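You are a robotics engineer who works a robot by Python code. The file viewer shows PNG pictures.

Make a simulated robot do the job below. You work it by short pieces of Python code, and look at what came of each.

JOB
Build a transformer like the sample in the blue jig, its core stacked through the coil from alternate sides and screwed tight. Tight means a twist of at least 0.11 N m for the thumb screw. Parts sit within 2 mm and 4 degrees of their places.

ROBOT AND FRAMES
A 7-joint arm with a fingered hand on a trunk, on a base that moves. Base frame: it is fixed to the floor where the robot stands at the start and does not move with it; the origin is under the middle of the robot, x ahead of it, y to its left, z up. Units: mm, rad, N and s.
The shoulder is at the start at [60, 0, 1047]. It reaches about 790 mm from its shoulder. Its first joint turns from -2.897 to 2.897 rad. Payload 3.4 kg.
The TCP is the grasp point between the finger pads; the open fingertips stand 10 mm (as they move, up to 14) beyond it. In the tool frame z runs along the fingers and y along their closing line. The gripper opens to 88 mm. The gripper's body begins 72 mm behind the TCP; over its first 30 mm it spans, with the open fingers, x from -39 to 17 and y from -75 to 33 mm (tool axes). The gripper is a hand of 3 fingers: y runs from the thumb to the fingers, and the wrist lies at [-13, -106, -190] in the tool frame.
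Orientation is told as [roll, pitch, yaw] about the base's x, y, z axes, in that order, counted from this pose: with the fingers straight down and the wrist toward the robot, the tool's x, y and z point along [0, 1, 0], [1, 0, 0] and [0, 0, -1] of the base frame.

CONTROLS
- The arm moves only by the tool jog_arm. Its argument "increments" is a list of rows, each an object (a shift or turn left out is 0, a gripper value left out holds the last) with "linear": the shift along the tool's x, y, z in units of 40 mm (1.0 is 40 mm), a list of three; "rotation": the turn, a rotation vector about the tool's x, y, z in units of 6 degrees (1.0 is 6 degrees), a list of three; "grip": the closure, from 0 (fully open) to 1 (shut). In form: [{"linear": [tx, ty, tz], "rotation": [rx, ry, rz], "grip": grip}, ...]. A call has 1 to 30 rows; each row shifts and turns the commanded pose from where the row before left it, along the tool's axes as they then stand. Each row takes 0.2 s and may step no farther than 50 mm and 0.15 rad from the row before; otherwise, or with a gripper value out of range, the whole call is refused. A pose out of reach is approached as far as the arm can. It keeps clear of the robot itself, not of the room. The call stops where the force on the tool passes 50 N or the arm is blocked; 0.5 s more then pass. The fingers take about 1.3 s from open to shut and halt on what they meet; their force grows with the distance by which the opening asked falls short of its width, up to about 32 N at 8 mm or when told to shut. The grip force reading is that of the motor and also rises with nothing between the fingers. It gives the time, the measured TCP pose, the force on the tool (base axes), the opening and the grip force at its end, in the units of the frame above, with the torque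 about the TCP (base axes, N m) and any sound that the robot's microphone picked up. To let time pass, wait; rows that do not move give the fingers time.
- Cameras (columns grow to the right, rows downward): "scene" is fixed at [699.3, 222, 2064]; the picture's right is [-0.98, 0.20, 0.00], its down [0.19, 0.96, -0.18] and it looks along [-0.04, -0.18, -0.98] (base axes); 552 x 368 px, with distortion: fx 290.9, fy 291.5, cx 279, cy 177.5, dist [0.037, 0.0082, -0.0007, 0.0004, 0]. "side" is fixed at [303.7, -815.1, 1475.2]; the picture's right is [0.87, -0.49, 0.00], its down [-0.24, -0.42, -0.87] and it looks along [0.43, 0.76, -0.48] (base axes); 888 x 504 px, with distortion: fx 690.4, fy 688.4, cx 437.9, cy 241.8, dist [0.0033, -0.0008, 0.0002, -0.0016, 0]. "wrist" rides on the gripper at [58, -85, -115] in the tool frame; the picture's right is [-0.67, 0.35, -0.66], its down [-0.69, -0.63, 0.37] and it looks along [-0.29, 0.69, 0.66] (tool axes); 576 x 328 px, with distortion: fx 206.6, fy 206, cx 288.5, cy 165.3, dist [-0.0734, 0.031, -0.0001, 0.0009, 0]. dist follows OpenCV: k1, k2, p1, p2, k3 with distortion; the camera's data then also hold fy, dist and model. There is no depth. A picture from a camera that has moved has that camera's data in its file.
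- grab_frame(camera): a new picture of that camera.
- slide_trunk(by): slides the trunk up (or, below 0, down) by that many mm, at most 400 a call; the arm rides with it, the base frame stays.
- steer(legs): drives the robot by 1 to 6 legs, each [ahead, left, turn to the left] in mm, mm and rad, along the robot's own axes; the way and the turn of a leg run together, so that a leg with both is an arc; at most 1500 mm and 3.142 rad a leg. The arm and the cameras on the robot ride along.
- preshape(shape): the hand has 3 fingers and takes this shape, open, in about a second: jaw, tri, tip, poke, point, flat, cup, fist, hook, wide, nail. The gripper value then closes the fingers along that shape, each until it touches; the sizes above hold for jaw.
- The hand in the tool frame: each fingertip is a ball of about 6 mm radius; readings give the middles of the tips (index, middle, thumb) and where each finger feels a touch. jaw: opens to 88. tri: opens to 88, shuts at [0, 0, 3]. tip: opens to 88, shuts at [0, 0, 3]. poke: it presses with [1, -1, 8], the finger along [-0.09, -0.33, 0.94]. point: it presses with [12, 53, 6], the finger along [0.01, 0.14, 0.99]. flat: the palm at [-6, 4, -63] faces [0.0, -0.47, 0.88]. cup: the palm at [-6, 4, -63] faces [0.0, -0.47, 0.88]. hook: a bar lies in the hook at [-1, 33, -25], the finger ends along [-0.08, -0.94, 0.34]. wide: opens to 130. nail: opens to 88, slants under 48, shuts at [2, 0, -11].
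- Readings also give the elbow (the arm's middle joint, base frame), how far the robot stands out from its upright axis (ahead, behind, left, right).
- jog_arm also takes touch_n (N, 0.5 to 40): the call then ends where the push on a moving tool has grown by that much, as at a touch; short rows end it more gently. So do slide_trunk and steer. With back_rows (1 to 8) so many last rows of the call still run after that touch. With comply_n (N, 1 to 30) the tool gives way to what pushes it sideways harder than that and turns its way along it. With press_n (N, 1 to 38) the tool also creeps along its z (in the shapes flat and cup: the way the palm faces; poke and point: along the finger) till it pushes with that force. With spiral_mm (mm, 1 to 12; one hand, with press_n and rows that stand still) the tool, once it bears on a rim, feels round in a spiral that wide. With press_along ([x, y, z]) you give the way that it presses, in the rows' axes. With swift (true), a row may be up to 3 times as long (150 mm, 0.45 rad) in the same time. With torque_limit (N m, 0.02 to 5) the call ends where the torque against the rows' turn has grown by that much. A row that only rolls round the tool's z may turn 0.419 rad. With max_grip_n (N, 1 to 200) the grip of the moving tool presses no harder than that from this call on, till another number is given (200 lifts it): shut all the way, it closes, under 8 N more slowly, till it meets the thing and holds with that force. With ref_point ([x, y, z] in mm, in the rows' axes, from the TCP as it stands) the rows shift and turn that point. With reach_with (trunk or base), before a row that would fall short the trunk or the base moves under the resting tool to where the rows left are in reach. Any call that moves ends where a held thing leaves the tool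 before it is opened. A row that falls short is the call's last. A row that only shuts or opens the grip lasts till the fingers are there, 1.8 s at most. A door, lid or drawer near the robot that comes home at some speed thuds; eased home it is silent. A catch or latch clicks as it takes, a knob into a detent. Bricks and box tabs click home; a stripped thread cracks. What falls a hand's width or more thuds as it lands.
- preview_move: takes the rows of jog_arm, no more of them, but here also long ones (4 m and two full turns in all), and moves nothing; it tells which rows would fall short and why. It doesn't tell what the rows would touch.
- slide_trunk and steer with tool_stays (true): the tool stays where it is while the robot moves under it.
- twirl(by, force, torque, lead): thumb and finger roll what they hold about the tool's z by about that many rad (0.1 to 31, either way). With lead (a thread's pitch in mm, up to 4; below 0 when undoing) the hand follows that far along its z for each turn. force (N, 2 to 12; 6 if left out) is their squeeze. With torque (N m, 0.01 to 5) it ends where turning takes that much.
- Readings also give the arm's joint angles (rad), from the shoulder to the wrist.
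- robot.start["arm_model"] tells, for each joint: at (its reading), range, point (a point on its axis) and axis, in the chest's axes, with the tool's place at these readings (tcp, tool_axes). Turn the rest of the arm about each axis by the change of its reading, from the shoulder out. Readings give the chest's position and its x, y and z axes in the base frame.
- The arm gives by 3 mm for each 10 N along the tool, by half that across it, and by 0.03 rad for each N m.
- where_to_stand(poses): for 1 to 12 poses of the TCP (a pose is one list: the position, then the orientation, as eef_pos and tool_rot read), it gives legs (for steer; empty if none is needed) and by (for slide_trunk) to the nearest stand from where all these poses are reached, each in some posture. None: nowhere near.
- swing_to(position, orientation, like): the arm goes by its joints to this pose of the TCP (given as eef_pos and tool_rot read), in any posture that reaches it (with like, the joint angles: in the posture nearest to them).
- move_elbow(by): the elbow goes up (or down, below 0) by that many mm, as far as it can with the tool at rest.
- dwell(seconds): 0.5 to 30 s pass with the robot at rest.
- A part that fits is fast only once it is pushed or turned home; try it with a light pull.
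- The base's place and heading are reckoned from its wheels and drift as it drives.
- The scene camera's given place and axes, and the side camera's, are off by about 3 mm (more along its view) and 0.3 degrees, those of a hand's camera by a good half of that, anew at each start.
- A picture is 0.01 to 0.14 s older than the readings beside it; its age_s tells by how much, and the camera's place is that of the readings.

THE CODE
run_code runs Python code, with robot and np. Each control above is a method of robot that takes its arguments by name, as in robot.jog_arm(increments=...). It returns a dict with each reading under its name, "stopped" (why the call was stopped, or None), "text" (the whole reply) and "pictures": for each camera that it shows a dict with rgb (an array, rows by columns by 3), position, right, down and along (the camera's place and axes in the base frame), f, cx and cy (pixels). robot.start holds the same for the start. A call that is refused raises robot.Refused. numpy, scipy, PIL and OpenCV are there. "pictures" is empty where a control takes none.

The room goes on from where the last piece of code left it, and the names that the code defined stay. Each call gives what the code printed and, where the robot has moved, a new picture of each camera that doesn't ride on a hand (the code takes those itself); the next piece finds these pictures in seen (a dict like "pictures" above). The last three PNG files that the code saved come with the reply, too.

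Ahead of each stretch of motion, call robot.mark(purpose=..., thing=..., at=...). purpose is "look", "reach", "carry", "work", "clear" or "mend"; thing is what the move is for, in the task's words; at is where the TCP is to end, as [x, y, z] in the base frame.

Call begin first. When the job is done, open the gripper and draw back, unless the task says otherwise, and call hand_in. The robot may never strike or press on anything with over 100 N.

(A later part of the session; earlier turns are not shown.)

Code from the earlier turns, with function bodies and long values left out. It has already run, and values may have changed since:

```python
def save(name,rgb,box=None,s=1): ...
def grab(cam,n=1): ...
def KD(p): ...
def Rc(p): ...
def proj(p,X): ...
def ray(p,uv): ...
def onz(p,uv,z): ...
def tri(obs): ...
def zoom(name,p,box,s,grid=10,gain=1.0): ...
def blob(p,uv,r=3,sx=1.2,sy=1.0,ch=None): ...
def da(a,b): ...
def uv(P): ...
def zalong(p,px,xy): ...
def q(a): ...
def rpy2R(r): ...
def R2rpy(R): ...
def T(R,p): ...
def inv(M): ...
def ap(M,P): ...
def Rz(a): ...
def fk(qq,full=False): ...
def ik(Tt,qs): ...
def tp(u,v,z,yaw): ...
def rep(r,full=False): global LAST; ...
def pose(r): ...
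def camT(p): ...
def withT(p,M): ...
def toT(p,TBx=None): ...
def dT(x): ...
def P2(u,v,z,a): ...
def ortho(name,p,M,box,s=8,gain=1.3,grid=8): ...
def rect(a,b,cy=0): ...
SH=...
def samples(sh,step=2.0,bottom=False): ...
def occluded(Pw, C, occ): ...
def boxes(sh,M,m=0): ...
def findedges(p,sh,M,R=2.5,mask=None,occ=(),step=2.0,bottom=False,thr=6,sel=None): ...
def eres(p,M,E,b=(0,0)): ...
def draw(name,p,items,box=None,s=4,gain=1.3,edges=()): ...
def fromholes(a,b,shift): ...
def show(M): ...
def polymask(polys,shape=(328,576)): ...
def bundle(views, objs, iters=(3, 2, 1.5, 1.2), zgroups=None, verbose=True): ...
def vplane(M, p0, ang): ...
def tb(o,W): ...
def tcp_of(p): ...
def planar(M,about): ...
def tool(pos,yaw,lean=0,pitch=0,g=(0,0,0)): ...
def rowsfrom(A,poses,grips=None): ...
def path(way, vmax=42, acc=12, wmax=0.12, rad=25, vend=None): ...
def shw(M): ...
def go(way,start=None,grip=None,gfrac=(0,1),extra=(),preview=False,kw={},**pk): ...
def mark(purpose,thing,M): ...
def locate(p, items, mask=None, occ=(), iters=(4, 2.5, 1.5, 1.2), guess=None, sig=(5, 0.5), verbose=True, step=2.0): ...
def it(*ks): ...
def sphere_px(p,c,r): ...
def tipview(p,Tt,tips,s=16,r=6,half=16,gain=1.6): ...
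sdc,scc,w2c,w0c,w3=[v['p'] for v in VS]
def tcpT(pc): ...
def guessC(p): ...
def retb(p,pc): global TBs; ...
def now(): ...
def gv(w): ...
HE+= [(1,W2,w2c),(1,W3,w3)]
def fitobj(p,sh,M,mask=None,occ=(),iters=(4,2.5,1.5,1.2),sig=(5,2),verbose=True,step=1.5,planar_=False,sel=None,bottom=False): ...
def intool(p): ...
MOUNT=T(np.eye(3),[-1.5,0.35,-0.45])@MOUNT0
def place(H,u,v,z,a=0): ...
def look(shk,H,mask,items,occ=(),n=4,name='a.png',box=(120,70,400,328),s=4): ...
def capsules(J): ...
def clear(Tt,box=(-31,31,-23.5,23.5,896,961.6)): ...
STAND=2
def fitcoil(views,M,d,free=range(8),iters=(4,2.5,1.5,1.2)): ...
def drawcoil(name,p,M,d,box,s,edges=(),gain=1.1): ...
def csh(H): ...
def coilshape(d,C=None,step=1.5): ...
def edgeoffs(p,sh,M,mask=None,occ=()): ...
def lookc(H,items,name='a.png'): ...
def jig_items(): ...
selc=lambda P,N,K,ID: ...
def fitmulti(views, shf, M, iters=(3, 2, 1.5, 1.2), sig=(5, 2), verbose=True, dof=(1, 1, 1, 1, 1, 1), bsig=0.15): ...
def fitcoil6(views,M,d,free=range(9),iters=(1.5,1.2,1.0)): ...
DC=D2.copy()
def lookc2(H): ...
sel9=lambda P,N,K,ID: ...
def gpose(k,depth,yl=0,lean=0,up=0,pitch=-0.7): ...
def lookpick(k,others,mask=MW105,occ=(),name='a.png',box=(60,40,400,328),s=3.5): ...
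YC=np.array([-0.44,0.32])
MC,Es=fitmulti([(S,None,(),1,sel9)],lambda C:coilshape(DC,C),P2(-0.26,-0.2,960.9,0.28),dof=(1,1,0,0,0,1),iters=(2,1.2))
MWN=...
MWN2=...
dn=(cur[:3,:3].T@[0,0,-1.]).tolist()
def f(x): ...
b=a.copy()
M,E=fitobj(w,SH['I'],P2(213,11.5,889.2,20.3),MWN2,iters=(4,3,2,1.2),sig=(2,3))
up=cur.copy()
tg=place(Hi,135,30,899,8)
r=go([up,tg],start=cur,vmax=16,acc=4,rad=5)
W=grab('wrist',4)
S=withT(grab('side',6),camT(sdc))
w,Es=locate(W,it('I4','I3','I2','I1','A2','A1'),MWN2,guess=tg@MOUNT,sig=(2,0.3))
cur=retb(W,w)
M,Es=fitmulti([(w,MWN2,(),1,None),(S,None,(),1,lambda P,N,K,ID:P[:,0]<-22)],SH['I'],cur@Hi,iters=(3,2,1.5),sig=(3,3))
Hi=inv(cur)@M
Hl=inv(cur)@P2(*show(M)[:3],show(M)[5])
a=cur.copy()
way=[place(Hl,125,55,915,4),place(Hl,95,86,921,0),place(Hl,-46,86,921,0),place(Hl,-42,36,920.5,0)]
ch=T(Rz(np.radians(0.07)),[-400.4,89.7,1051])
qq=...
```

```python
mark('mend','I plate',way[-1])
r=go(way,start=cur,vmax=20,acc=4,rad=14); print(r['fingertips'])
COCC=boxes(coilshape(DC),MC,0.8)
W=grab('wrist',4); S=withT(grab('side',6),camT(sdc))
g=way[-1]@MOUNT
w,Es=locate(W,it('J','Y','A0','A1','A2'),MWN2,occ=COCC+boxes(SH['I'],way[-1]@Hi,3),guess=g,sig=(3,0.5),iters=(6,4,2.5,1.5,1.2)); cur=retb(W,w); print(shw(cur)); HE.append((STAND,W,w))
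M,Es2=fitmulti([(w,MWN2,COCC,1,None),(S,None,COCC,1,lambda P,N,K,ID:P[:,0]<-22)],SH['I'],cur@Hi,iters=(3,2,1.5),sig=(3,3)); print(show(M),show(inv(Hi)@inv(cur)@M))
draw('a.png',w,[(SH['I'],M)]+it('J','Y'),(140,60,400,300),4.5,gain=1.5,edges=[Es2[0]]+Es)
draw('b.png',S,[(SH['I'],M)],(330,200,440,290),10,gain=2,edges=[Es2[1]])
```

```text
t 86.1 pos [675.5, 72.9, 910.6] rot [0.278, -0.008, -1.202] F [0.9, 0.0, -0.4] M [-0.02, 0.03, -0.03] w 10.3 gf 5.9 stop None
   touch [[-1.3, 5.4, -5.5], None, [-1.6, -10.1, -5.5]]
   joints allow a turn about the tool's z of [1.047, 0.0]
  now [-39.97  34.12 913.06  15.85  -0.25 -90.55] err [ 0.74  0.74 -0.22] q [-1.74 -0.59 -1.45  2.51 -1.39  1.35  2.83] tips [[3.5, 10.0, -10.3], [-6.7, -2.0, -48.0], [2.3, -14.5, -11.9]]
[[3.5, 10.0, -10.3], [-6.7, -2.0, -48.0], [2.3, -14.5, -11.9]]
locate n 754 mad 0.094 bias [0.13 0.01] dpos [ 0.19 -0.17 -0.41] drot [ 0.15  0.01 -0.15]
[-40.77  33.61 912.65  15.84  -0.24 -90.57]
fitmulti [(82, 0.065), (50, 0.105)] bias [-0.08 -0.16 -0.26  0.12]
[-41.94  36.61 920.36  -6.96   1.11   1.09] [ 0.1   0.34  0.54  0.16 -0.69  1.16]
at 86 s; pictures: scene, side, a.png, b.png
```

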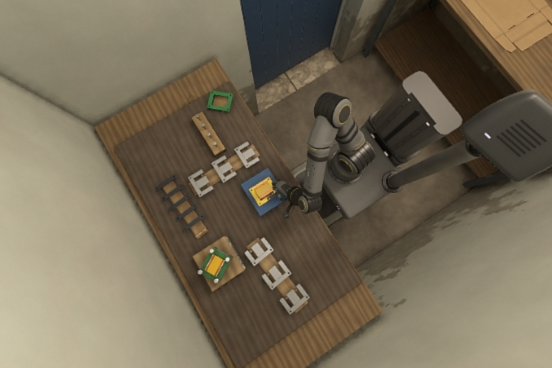

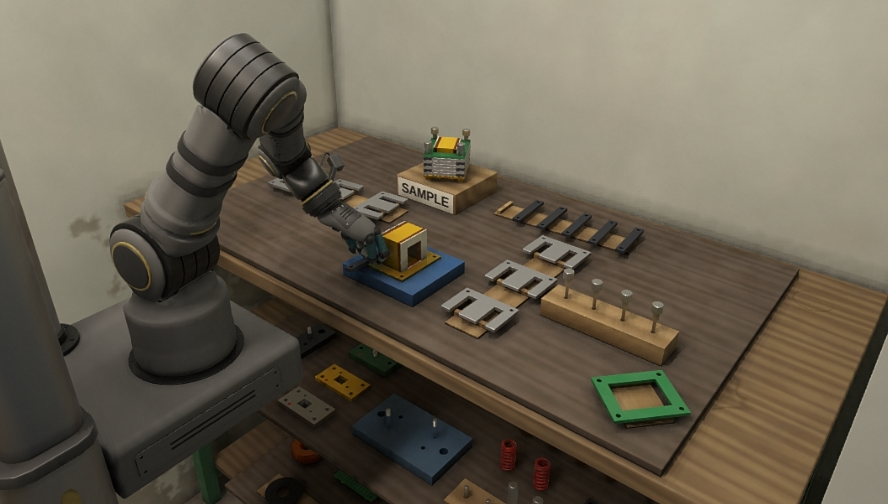

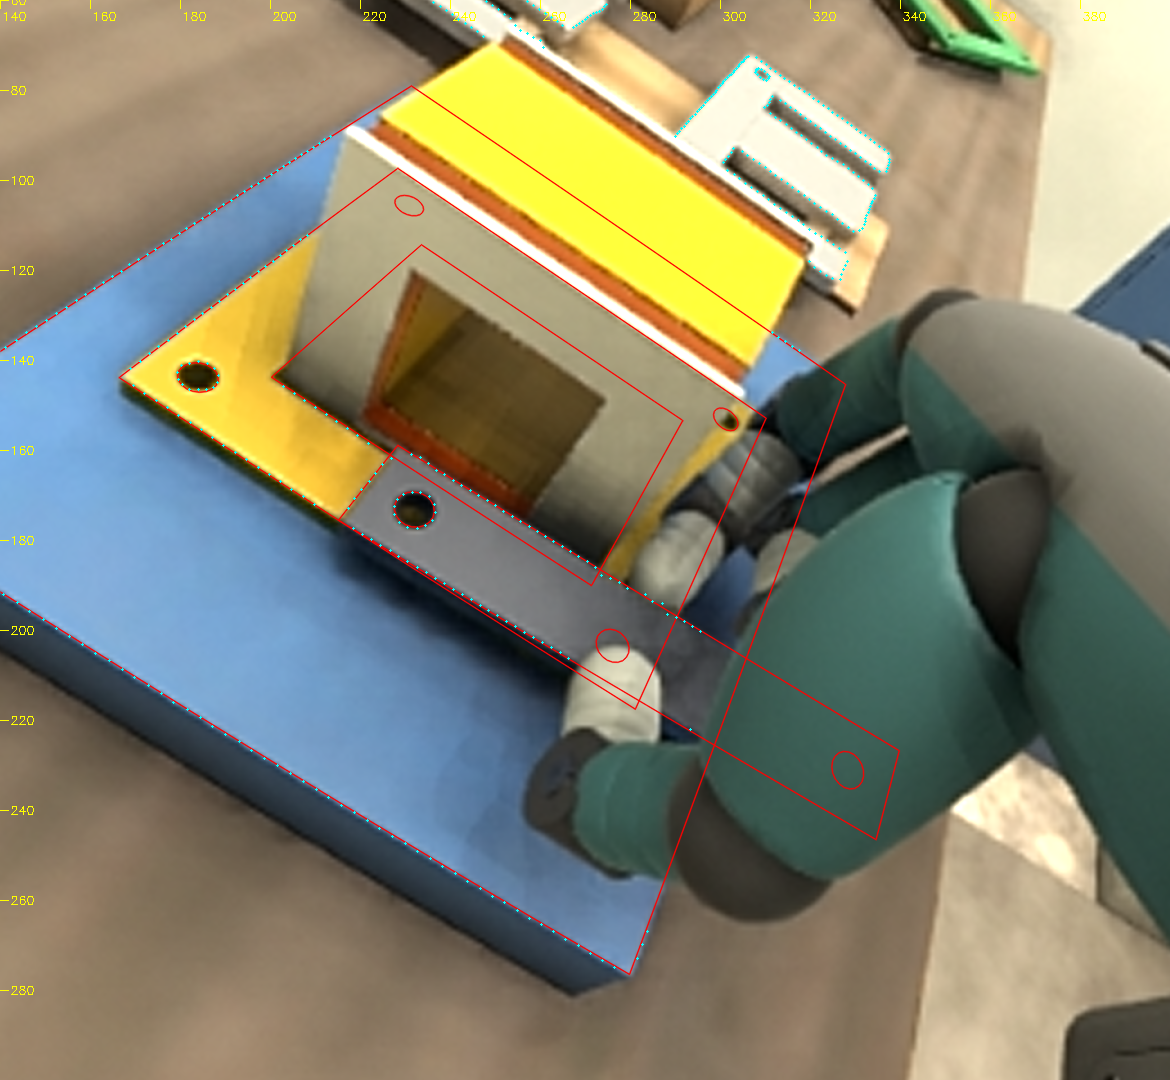

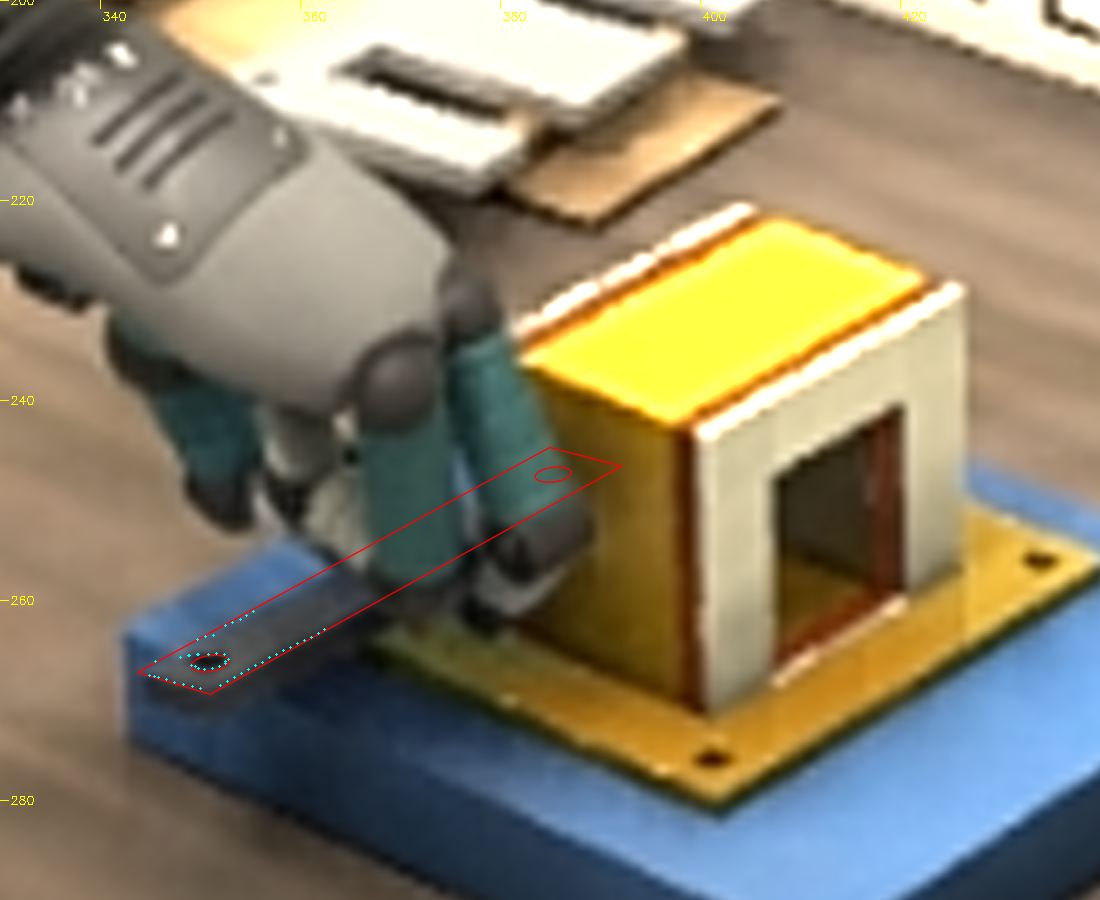

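```python
Hl=inv(cur)@P2(*show(M)[:3],show(M)[5])
a=place(Hl,-41,32.9,918.3,0); b=place(Hl,-41,32.9,915.3,0)
mark('mend','I plate',b)
r=robot.jog_arm(increments=rowsfrom(cur,path([cur,a],vmax=3,acc=2)+path([a,b],vmax=1.2,acc=1.2))+[{},{'grip':1-26/88}]); rep(r)
def lookI(Mg,mask,guess,occ=(),side=None,name='a.png',box=(140,60,400,300),s=4.5,items=('J','Y','A0','A1','A2')):
    W=grab('wrist',4)
    w,Es=locate(W,it(*items),mask,occ=COCC+boxes(SH['I'],Mg,2)+list(occ),guess=guess@MOUNT,sig=(3,0.5),iters=(4,2.5,1.5,1.2)); cur=retb(W,w); print('tcp',shw(cur)); HE.append((STAND,W,w))
    vs=[(w,mask,COCC,1,None)]
    if side is not None: S=withT(grab('side',6),camT(sdc)); vs.append((S,None,COCC,1,side))
    M,Es2=fitmulti(vs,SH['I'],Mg,iters=(4,3,2,1.2),sig=(3,3),dof=(1,1,0,0,0,1)); print('I at',show(M))
    draw(name,w,[(SH['I'],M)]+it('J','Y'),box,s,gain=1.5,edges=[Es2[0]]+Es)
    return cur,M
cur,Mi=lookI(P2(-41,32.9,916,0),MWN,b,side=lambda P,N,K,ID:P[:,0]<-22)
print(r['joint angles'],r['trunk travel left (down, up)'])
```

```text
t 88.8 pos [679.3, 69.9, 906.9] rot [0.279, -0.007, -1.223] F [0.1, -0.3, 0.3] M [0.01, 0.03, 0.02] w 26.3 gf 0.0 stop None
   mean force [0.27, 0.02, 0.94]
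   joints allow a turn about the tool's z of [1.047, 0.0]
locate n 747 mad 0.104 bias [0.15 0.01] dpos [0.59 0.14 0.78] drot [-0.04 -0.05 -0.09]
tcp [-39.31  29.97 908.4   15.89  -0.28 -91.75]
fitmulti [(80, 0.075), (48, 0.145)] bias [-0.11  0.   -0.05  0.04]
I at [-40.43  32.31 916.     0.     0.    -1.  ]
[-1.77, -0.583, -1.494, 2.498, -1.396, 1.34, 2.85] [-520.0, 70.0]
at 89 s; pictures: scene, side, a.png
```

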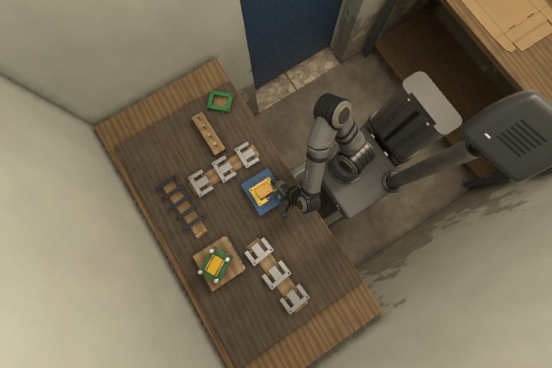

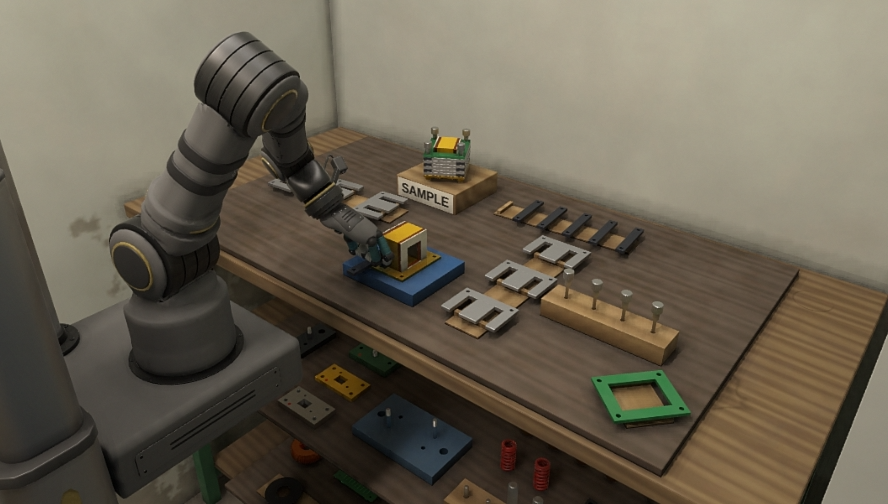

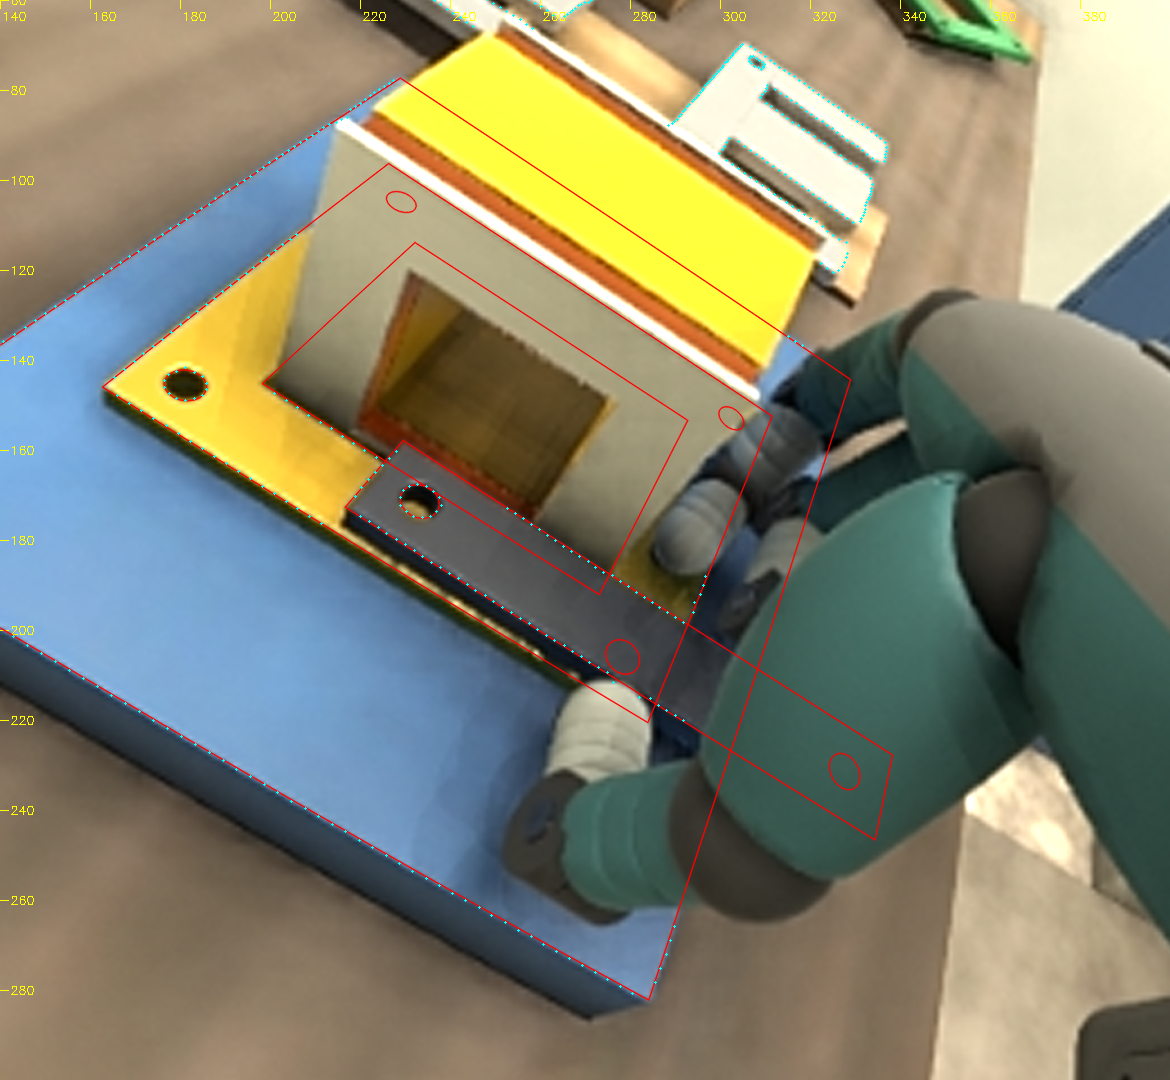

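```python
GNN=np.array([1.5,-2.3,-5.5])
def npose(M,xl,lean,dz=-2.6,yaw0=-90): return tool(ap(M,[xl,0,dz]),show(M)[5]+yaw0,lean,0,GNN)
a=npose(Mi,-42,3)
tgI=P2(YC[0],YC[1]+32.1,916,0)
b=npose(tgI@T(np.eye(3),[-2.5,0,0]),-42,13)
go([a,b],start=cur,vmax=10,acc=4,preview=True)
mark('mend','I plate',a)
r=go([a],start=cur,vmax=12,acc=5,extra=[{},{'grip':1-8/88},{},{},{}],kw=dict(max_grip_n=4)); print(r['fingertips'])
cur,Mi=lookI(Mi,MWN2,a); print(ap(inv(Mi)@cur,GNN),[None if t is None else ap(inv(Mi)@cur,t) for t in r.get('touch',[])])
```

```text
11 every row is in reach
fingertips at the last pose, as now bent (base frame): [[680.0, 50.0, 916.0], [657.0, 64.0, 945.0], [664.0, 85.0, 918.0]]
t 92.1 pos [636.9, 53.7, 906.8] rot [0.054, -0.006, -1.213] F [0.2, -0.4, -0.1] M [0.01, 0.03, -0.02] w 10.7 gf 4.1 stop None
   mean force [0.02, 0.07, 0.12]
   touch [[-0.5, 6.6, -6.1], None, [-1.2, -10.2, -5.0]]
   joints allow a turn about the tool's z of [1.047, 0.0]
  now [-84.36  31.48 906.83   2.93  -0.15 -91.13] err [-0.69  0.72 -1.  ] q [-1.71 -0.63 -1.42  2.51 -1.23  1.45  2.66] tips [[2.2, 9.0, -10.2], [-7.4, -3.0, -46.3], [2.0, -15.0, -11.8]]
[[2.2, 9.0, -10.2], [-7.4, -3.0, -46.3], [2.0, -15.0, -11.8]]
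locate n 548 mad 0.114 bias [0.13 0.01] dpos [ 0.4   0.58 -0.64] drot [-0.19  0.07 -0.17]
tcp [-83.66  31.11 907.52   2.94  -0.19 -91.17]
fitmulti [(109, 0.12)] bias [-0.1  -0.06]
I at [-39.52  32.04 916.     0.     0.    -5.08]
[-42.83  -2.43  -2.91] [array([-44.24, -11.45,  -2.39]), None, array([-46.03,   5.27,  -3.58])]
at 92 s; pictures: scene, side, a.png
```

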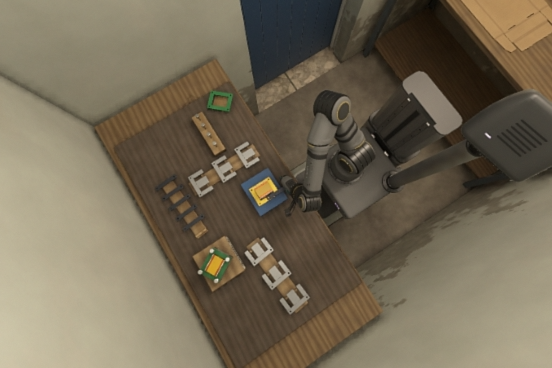

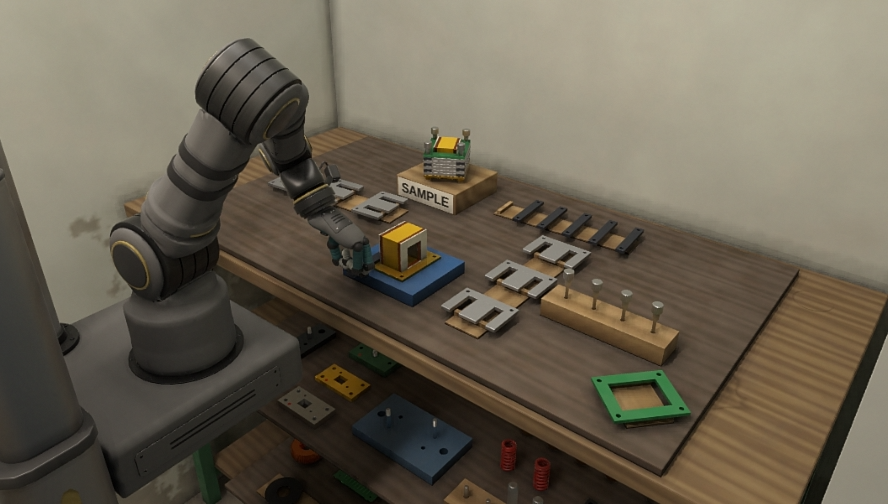

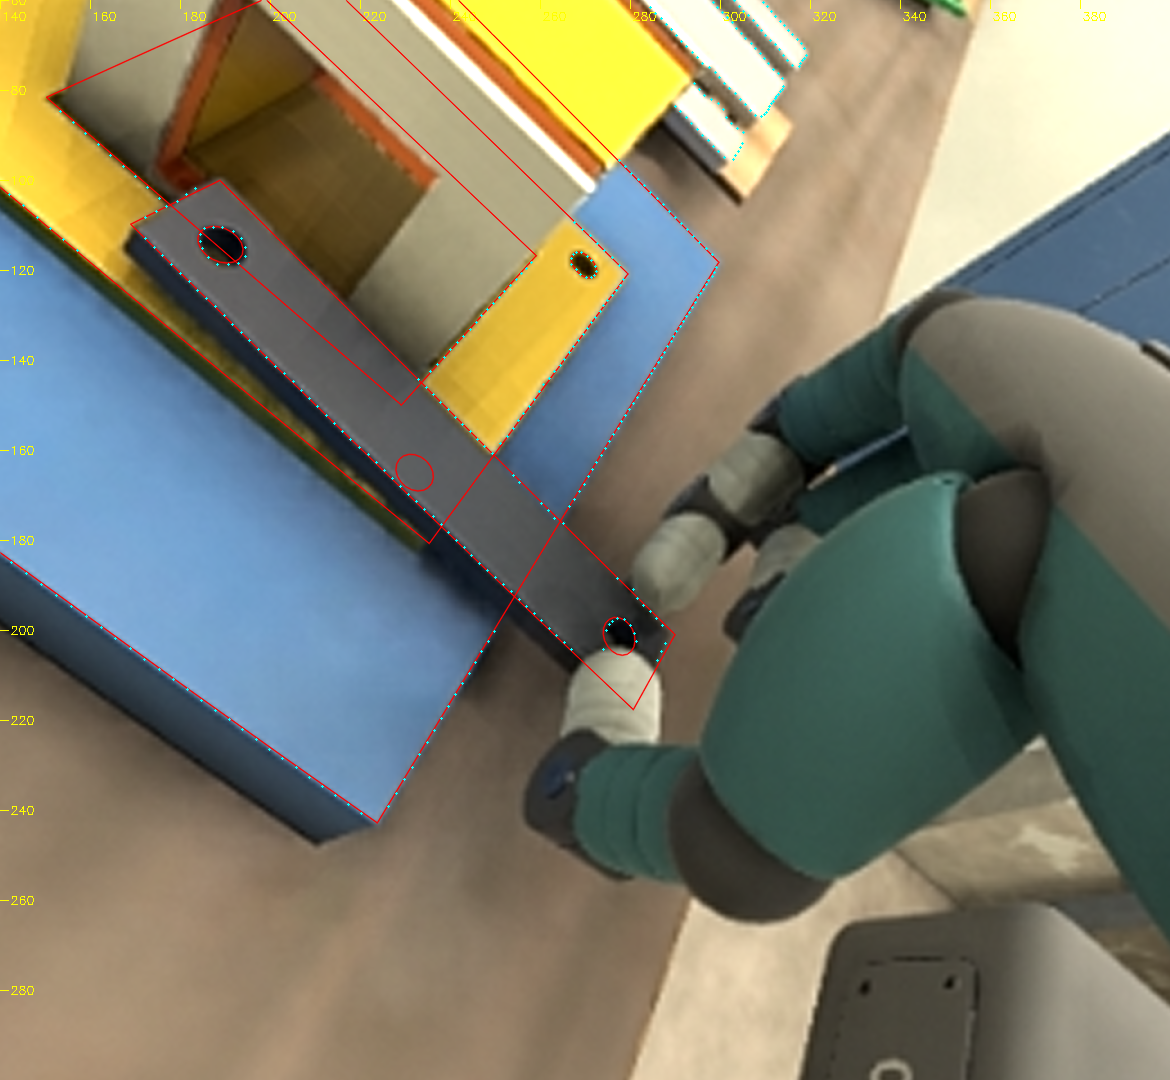

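```python
W,w=HE[-1][1:]
S=withT(grab('side',6),camT(sdc))
M,E=fitobj(w,SH['I'],Mi,MWN2,COCC,iters=(2,1.5,1.2),sig=(5,6)); print(show(M),[None if t is None else ap(inv(M)@cur,t) for t in r.get('touch',[])])
print(ap(M,[[48,8,-6],[48,-8,-6],[-48,8,-6],[-48,-8,-6],[-8,0,-6]]))
draw('a.png',w,[(SH['I'],M)],(140,60,340,260),5.5,gain=1.5,edges=[E])
draw('b.png',S,[(SH['I'],M)],(330,200,440,290),10,gain=2)
```

```text
fit n 127 mad 0.084 bias [-0.05 -0.02] sd [0.17 0.2  0.26 0.73 0.54 0.43]
[-40.95  32.59 916.61   0.48  -4.62  -1.65] [array([-43.5 ,  -9.28,   0.59]), None, array([-44.38,   7.5 ,  -0.68])]
[[  7.58  39.24 914.56]
 [  7.13  23.25 914.42]
 [-88.07  41.99 906.83]
 [-88.52  26.   906.69]
 [-48.44  32.85 909.98]]
at 92 s; pictures: a.png, b.png
```

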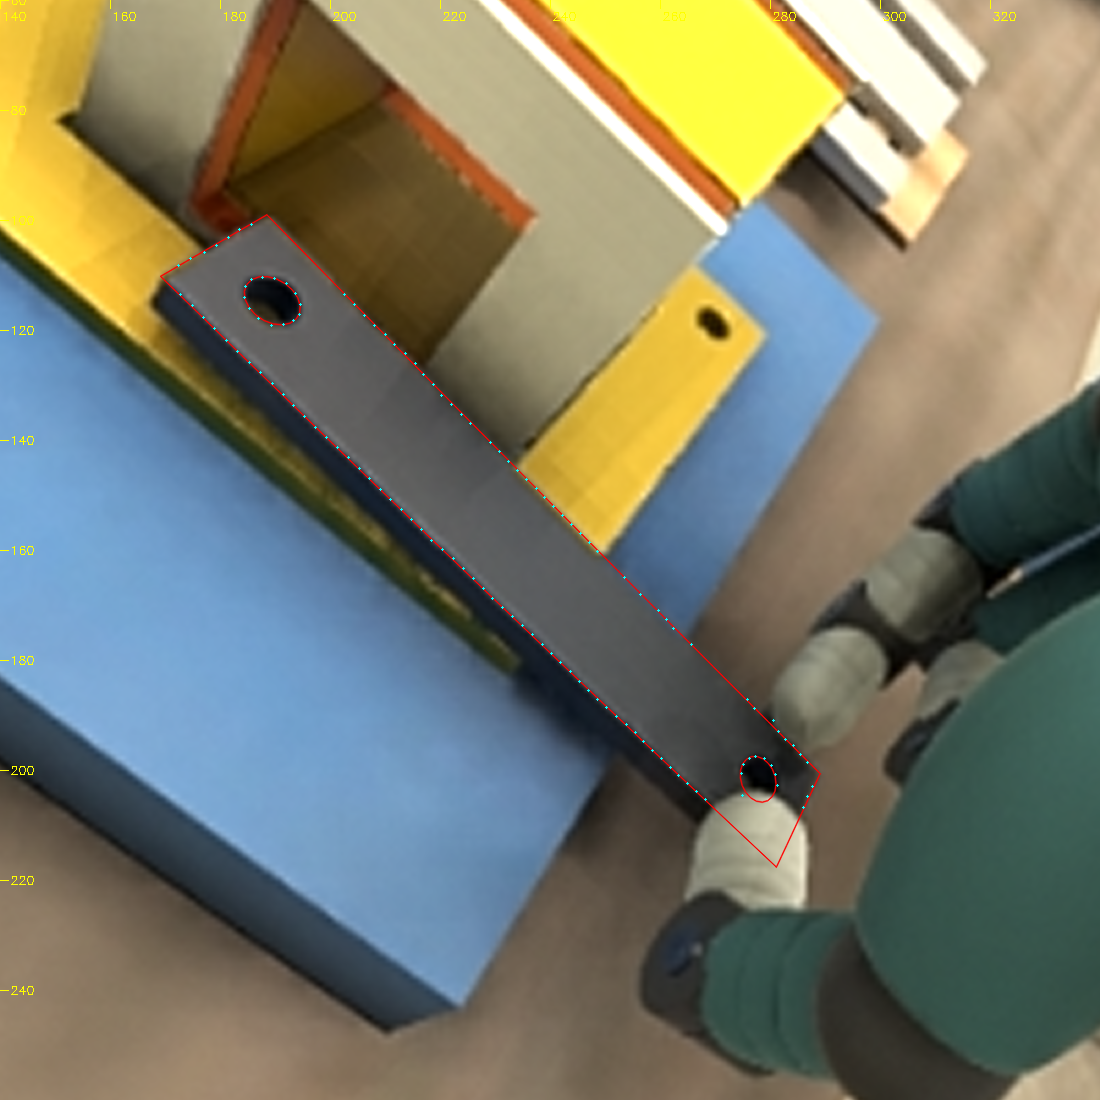

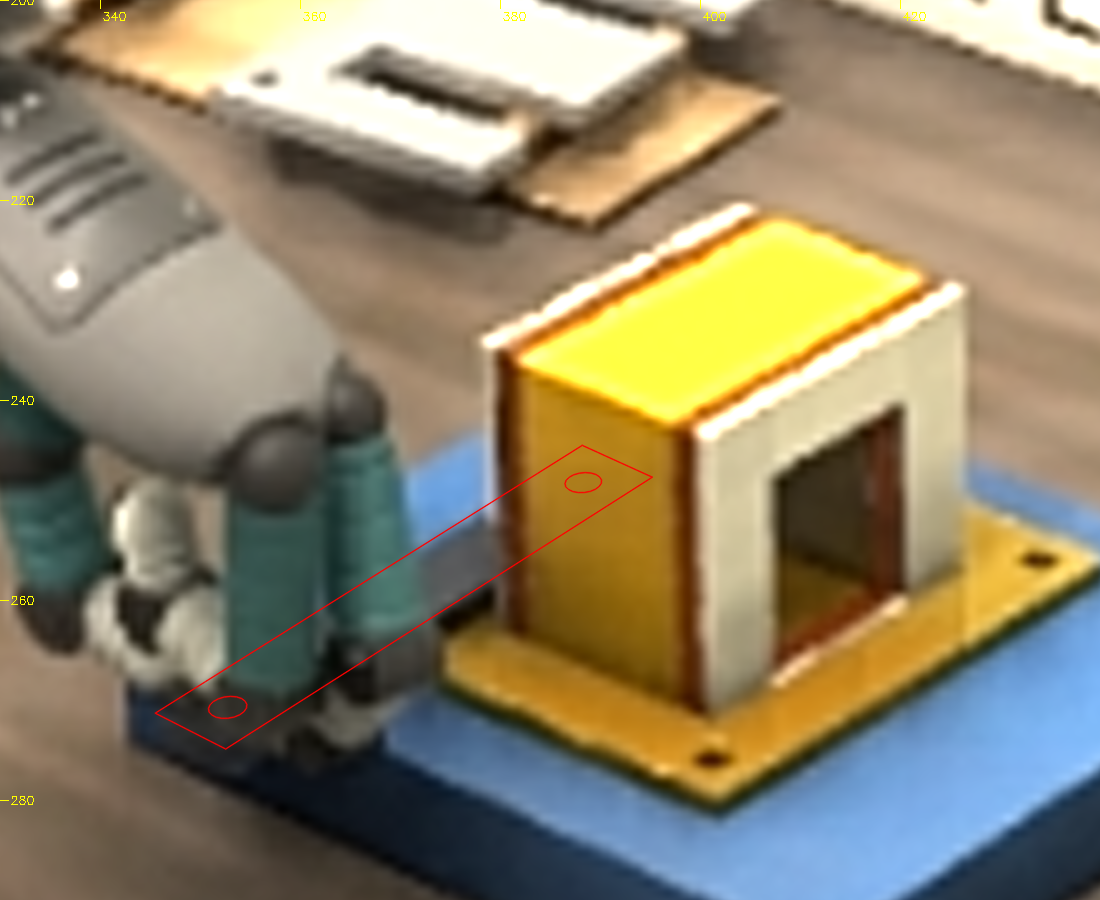

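```python
PIN=np.array([-0.8,-1.8,-5.5])
p0=ap(cur,PIN); print(p0)
def ppose(p,lean,yaw=-91): return tool(p,yaw,lean,-0.2,PIN)
a=ppose([p0[0]+0.5,32.1,p0[2]+3.0],3)
b=ppose([p0[0]+22,32.3,p0[2]+2.8],8)
mark('mend','I plate',b)
r=robot.jog_arm(increments=rowsfrom(cur,path([cur,a],vmax=2,acc=2)+path([a,b],vmax=5,acc=2))); rep(r)
def lookI6(Mg,mask,guess,name='a.png',box=(140,60,400,300),s=4.5,items=('J','Y','A0','A1','A2'),occ=()):
    W=grab('wrist',4)
    w,Es=locate(W,it(*items),mask,occ=COCC+boxes(SH['I'],Mg,3)+list(occ),guess=guess@MOUNT,sig=(3,0.5),iters=(4,2.5,1.5,1.2)); cur=retb(W,w); print('tcp',shw(cur)); HE.append((STAND,W,w))
    M,E=fitobj(w,SH['I'],Mg,mask,COCC,iters=(5,3,2,1.2),sig=(4,3)); print('I 6dof',show(M))
    Mp,E=fitobj(w,SH['I'],P2(*show(M)[:2],Mg[2,3],show(M)[5]),mask,COCC,iters=(2,1.2),planar_=True); print('I flat',show(Mp))
    draw(name,w,[(SH['I'],Mp)]+it('J','Y'),box,s,gain=1.5,edges=[E]+Es)
    return cur,Mp
cur,Mi=lookI6(P2(-19,32.6,916,0.3),MWN2,b); print([None if t is None else ap(inv(Mi)@cur,t) for t in r.get('touch',[])])
```

```text
[-84.7   32.95 912.97]
t 94.6 pos [659.8, 61.2, 908.8] rot [0.14, -0.001, -1.206] F [-0.8, 0.2, -0.8] M [-0.03, -0.02, 0.04] w 10.3 gf 4.6 stop None
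   touch [[-0.8, 6.0, -4.6], None, [-2.6, -10.1, -4.5]]
   joints allow a turn about the tool's z of [1.047, -0.175]
locate n 664 mad 0.116 bias [0.11 0.02] dpos [-0.64 -1.14  1.09] drot [0.31 0.03 0.17]
tcp [-61.63  29.86 911.09   7.97   0.11 -90.83]
fit n 104 mad 0.24 bias [ 0.17 -0.04] sd [0.19 0.29 1.74 9.11 1.18 0.27]
I 6dof [-22.51  33.4  915.67 -26.01 -13.29   9.29]
fit n 54 mad 0.478 bias [-0.04 -0.01] sd [   0.22    0.08 1000.    570.    570.      0.19]
I flat [-22.06  33.47 916.     0.     0.     9.06]
[array([-42.08,  -3.01,  -0.48]), None, array([-41.06,  13.15,  -0.79])]
at 95 s; pictures: scene, side, a.png
```

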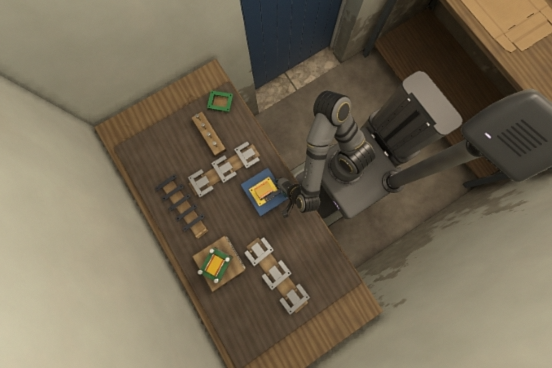

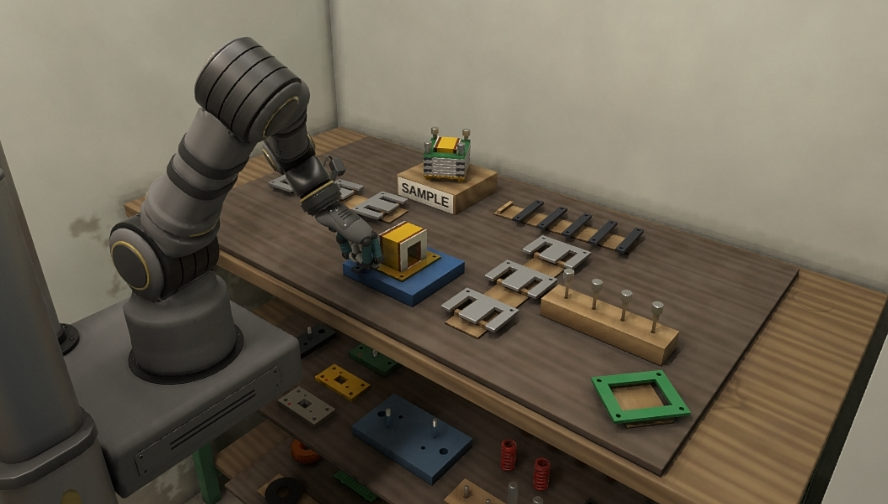

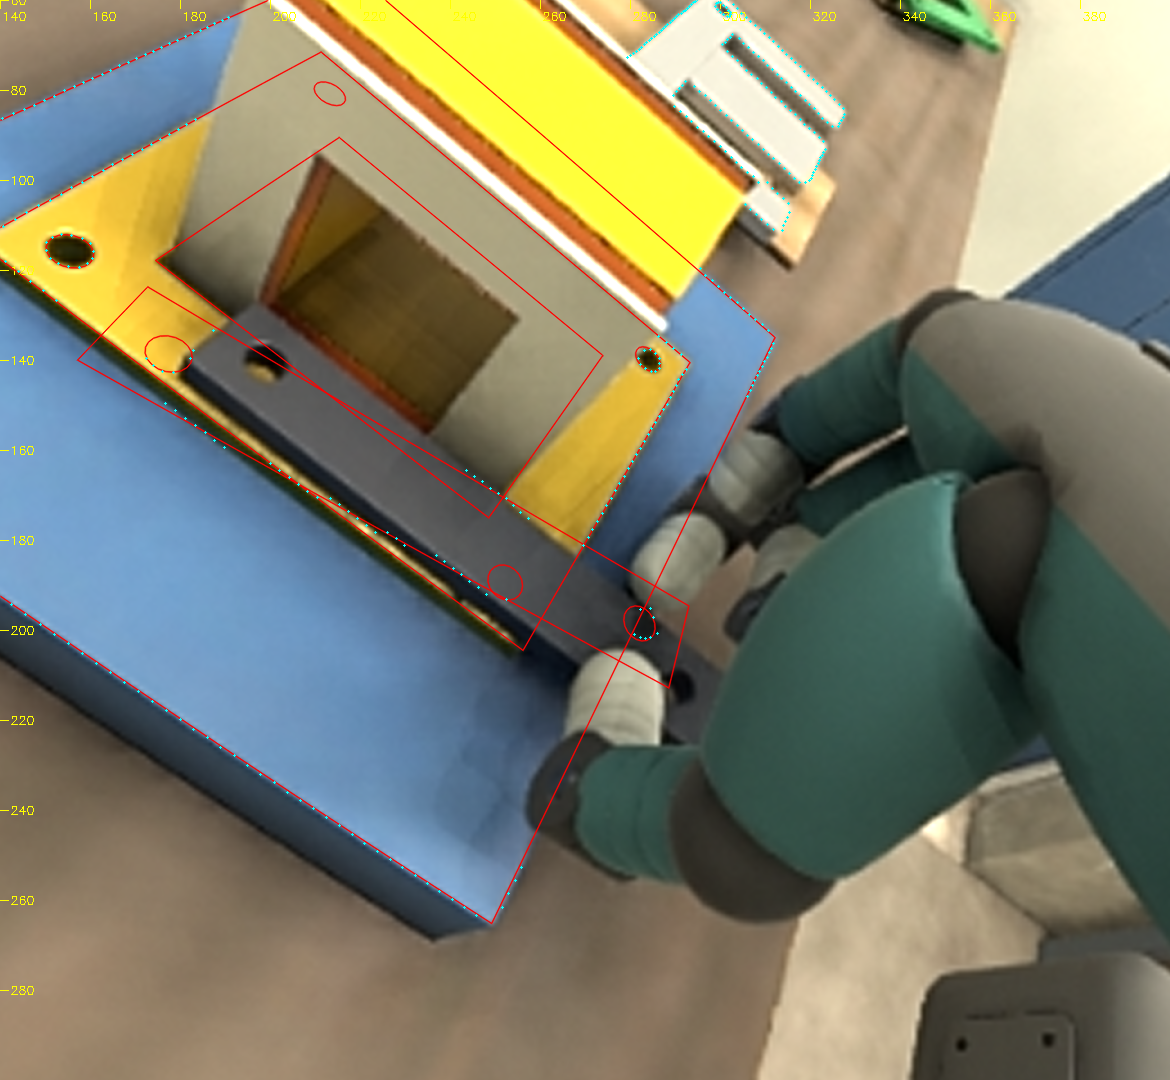

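```python
W,w=HE[-1][1:]
M,E=fitobj(w,SH['I'],P2(-32,32,916,-1.3),MWN2,COCC,iters=(4,2.5,1.5,1.2),sig=(5,3)); print(show(M))
Mi,E=fitobj(w,SH['I'],P2(*show(M)[:2],916,show(M)[5]),MWN2,COCC,iters=(2,1.2),planar_=True); print(show(Mi),[None if t is None else ap(inv(Mi)@cur,t) for t in r.get('touch',[])])
print(ap(Mi,[[48,-8,0],[0,-8,0],[-48,-8,0]]))
S=withT(grab('side',6),camT(sdc))
M2,Es=fitmulti([(w,MWN2,(),1,sel9),(S,None,(),1,sel9)],lambda C:coilshape(DC,C),MC,dof=(1,1,0,0,0,1),iters=(2,1.2)); print(show(M2))
draw('a.png',w,[(SH['I'],Mi)],(140,80,340,260),5.5,gain=1.5,edges=[E,Es[0]])
```

```text
fit n 100 mad 0.06 bias [0.01 0.01] sd [0.24 0.23 0.32 0.83 0.8  0.57]
[-32.02  31.7  915.87   0.59   0.73  -1.59]
fit n 100 mad 0.065 bias [-0.05  0.02] sd [   0.06    0.04 1000.    570.    570.      0.09]
[-32.2   31.78 916.     0.     0.    -1.1 ] [array([-30.78,  -8.5 ,  -0.48]), None, array([-32.63,   7.59,  -0.79])]
[[ 15.64  22.85 916.  ]
 [-32.35  23.78 916.  ]
 [-80.35  24.7  916.  ]]
fitmulti [(249, 0.32), (292, 0.169)] bias [-0.    0.    0.01  0.  ]
[ -0.58  -0.59 960.9    0.     0.     0.16]
at 95 s; pictures: a.png
```

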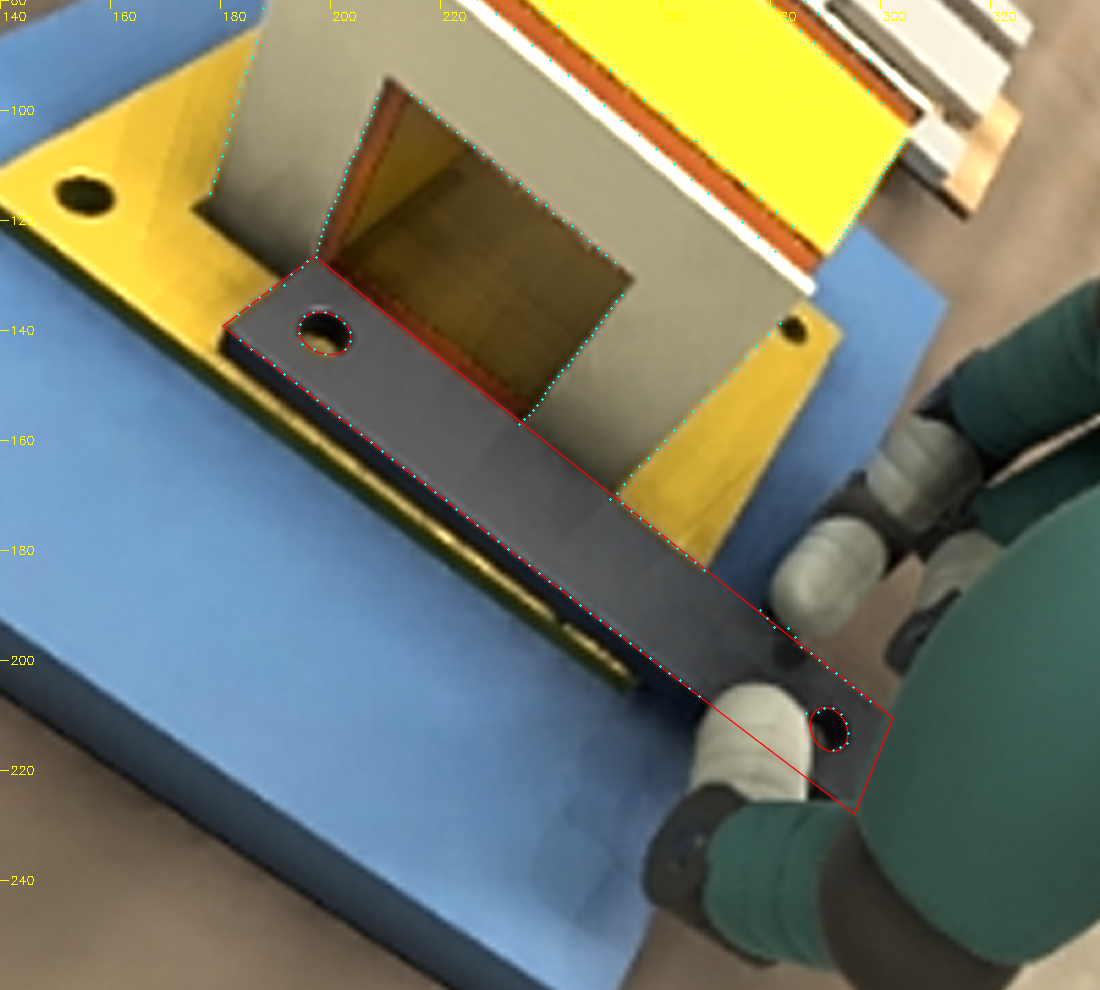

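```python
p0=ap(cur,PIN); print(p0)
a=ppose([p0[0]-0.7,p0[1]+0.6,p0[2]-0.3],8,-88.3)
b=ppose([-43.5,p0[1]+0.4,p0[2]-0.3],13,-88.3)
r=robot.jog_arm(increments=rowsfrom(cur,path([cur,a],vmax=6,acc=6)+[a]+path([a,b],vmax=5,acc=2))); rep(r)
cur,Mi=lookI6(P2(-12,33,916,0.8),MWN2,b); print([None if t is None else ap(inv(Mi)@cur,t) for t in r.get('touch',[])])
```

```text
[-63.15  31.67 916.43]
t 96.9 pos [677.0, 68.2, 909.1] rot [0.227, -0.011, -1.165] F [-0.7, -0.4, 2.1] M [-0.03, 0.0, 0.01] w 10.5 gf 3.6 stop None
   touch [[-1.1, 6.4, -5.0], None, [-0.7, -9.3, -5.1]]
   joints allow a turn about the tool's z of [1.222, -0.175]
locate n 690 mad 0.108 bias [ 0.15 -0.02] dpos [ 0.6   0.2  -0.66] drot [-0.35  0.06 -0.07]
tcp [-41.08  29.79 910.85  12.93  -0.55 -88.37]
fit n 98 mad 0.196 bias [0.01 0.12] sd [0.44 0.8  1.23 1.18 1.08 0.77]
I 6dof [ -6.38  41.56 928.31  -2.54  20.15 -16.7 ]
fit n 32 mad 0.429 bias [-0.01 -0.03] sd [   0.18    0.1  1000.    570.    570.      0.24]
I flat [ -4.94  40.9  916.     0.     0.   -16.55]
[array([-31.57, -27.67,  -0.46]), None, array([-36.12, -12.63,  -0.42])]
at 97 s; pictures: scene, side, a.png
```

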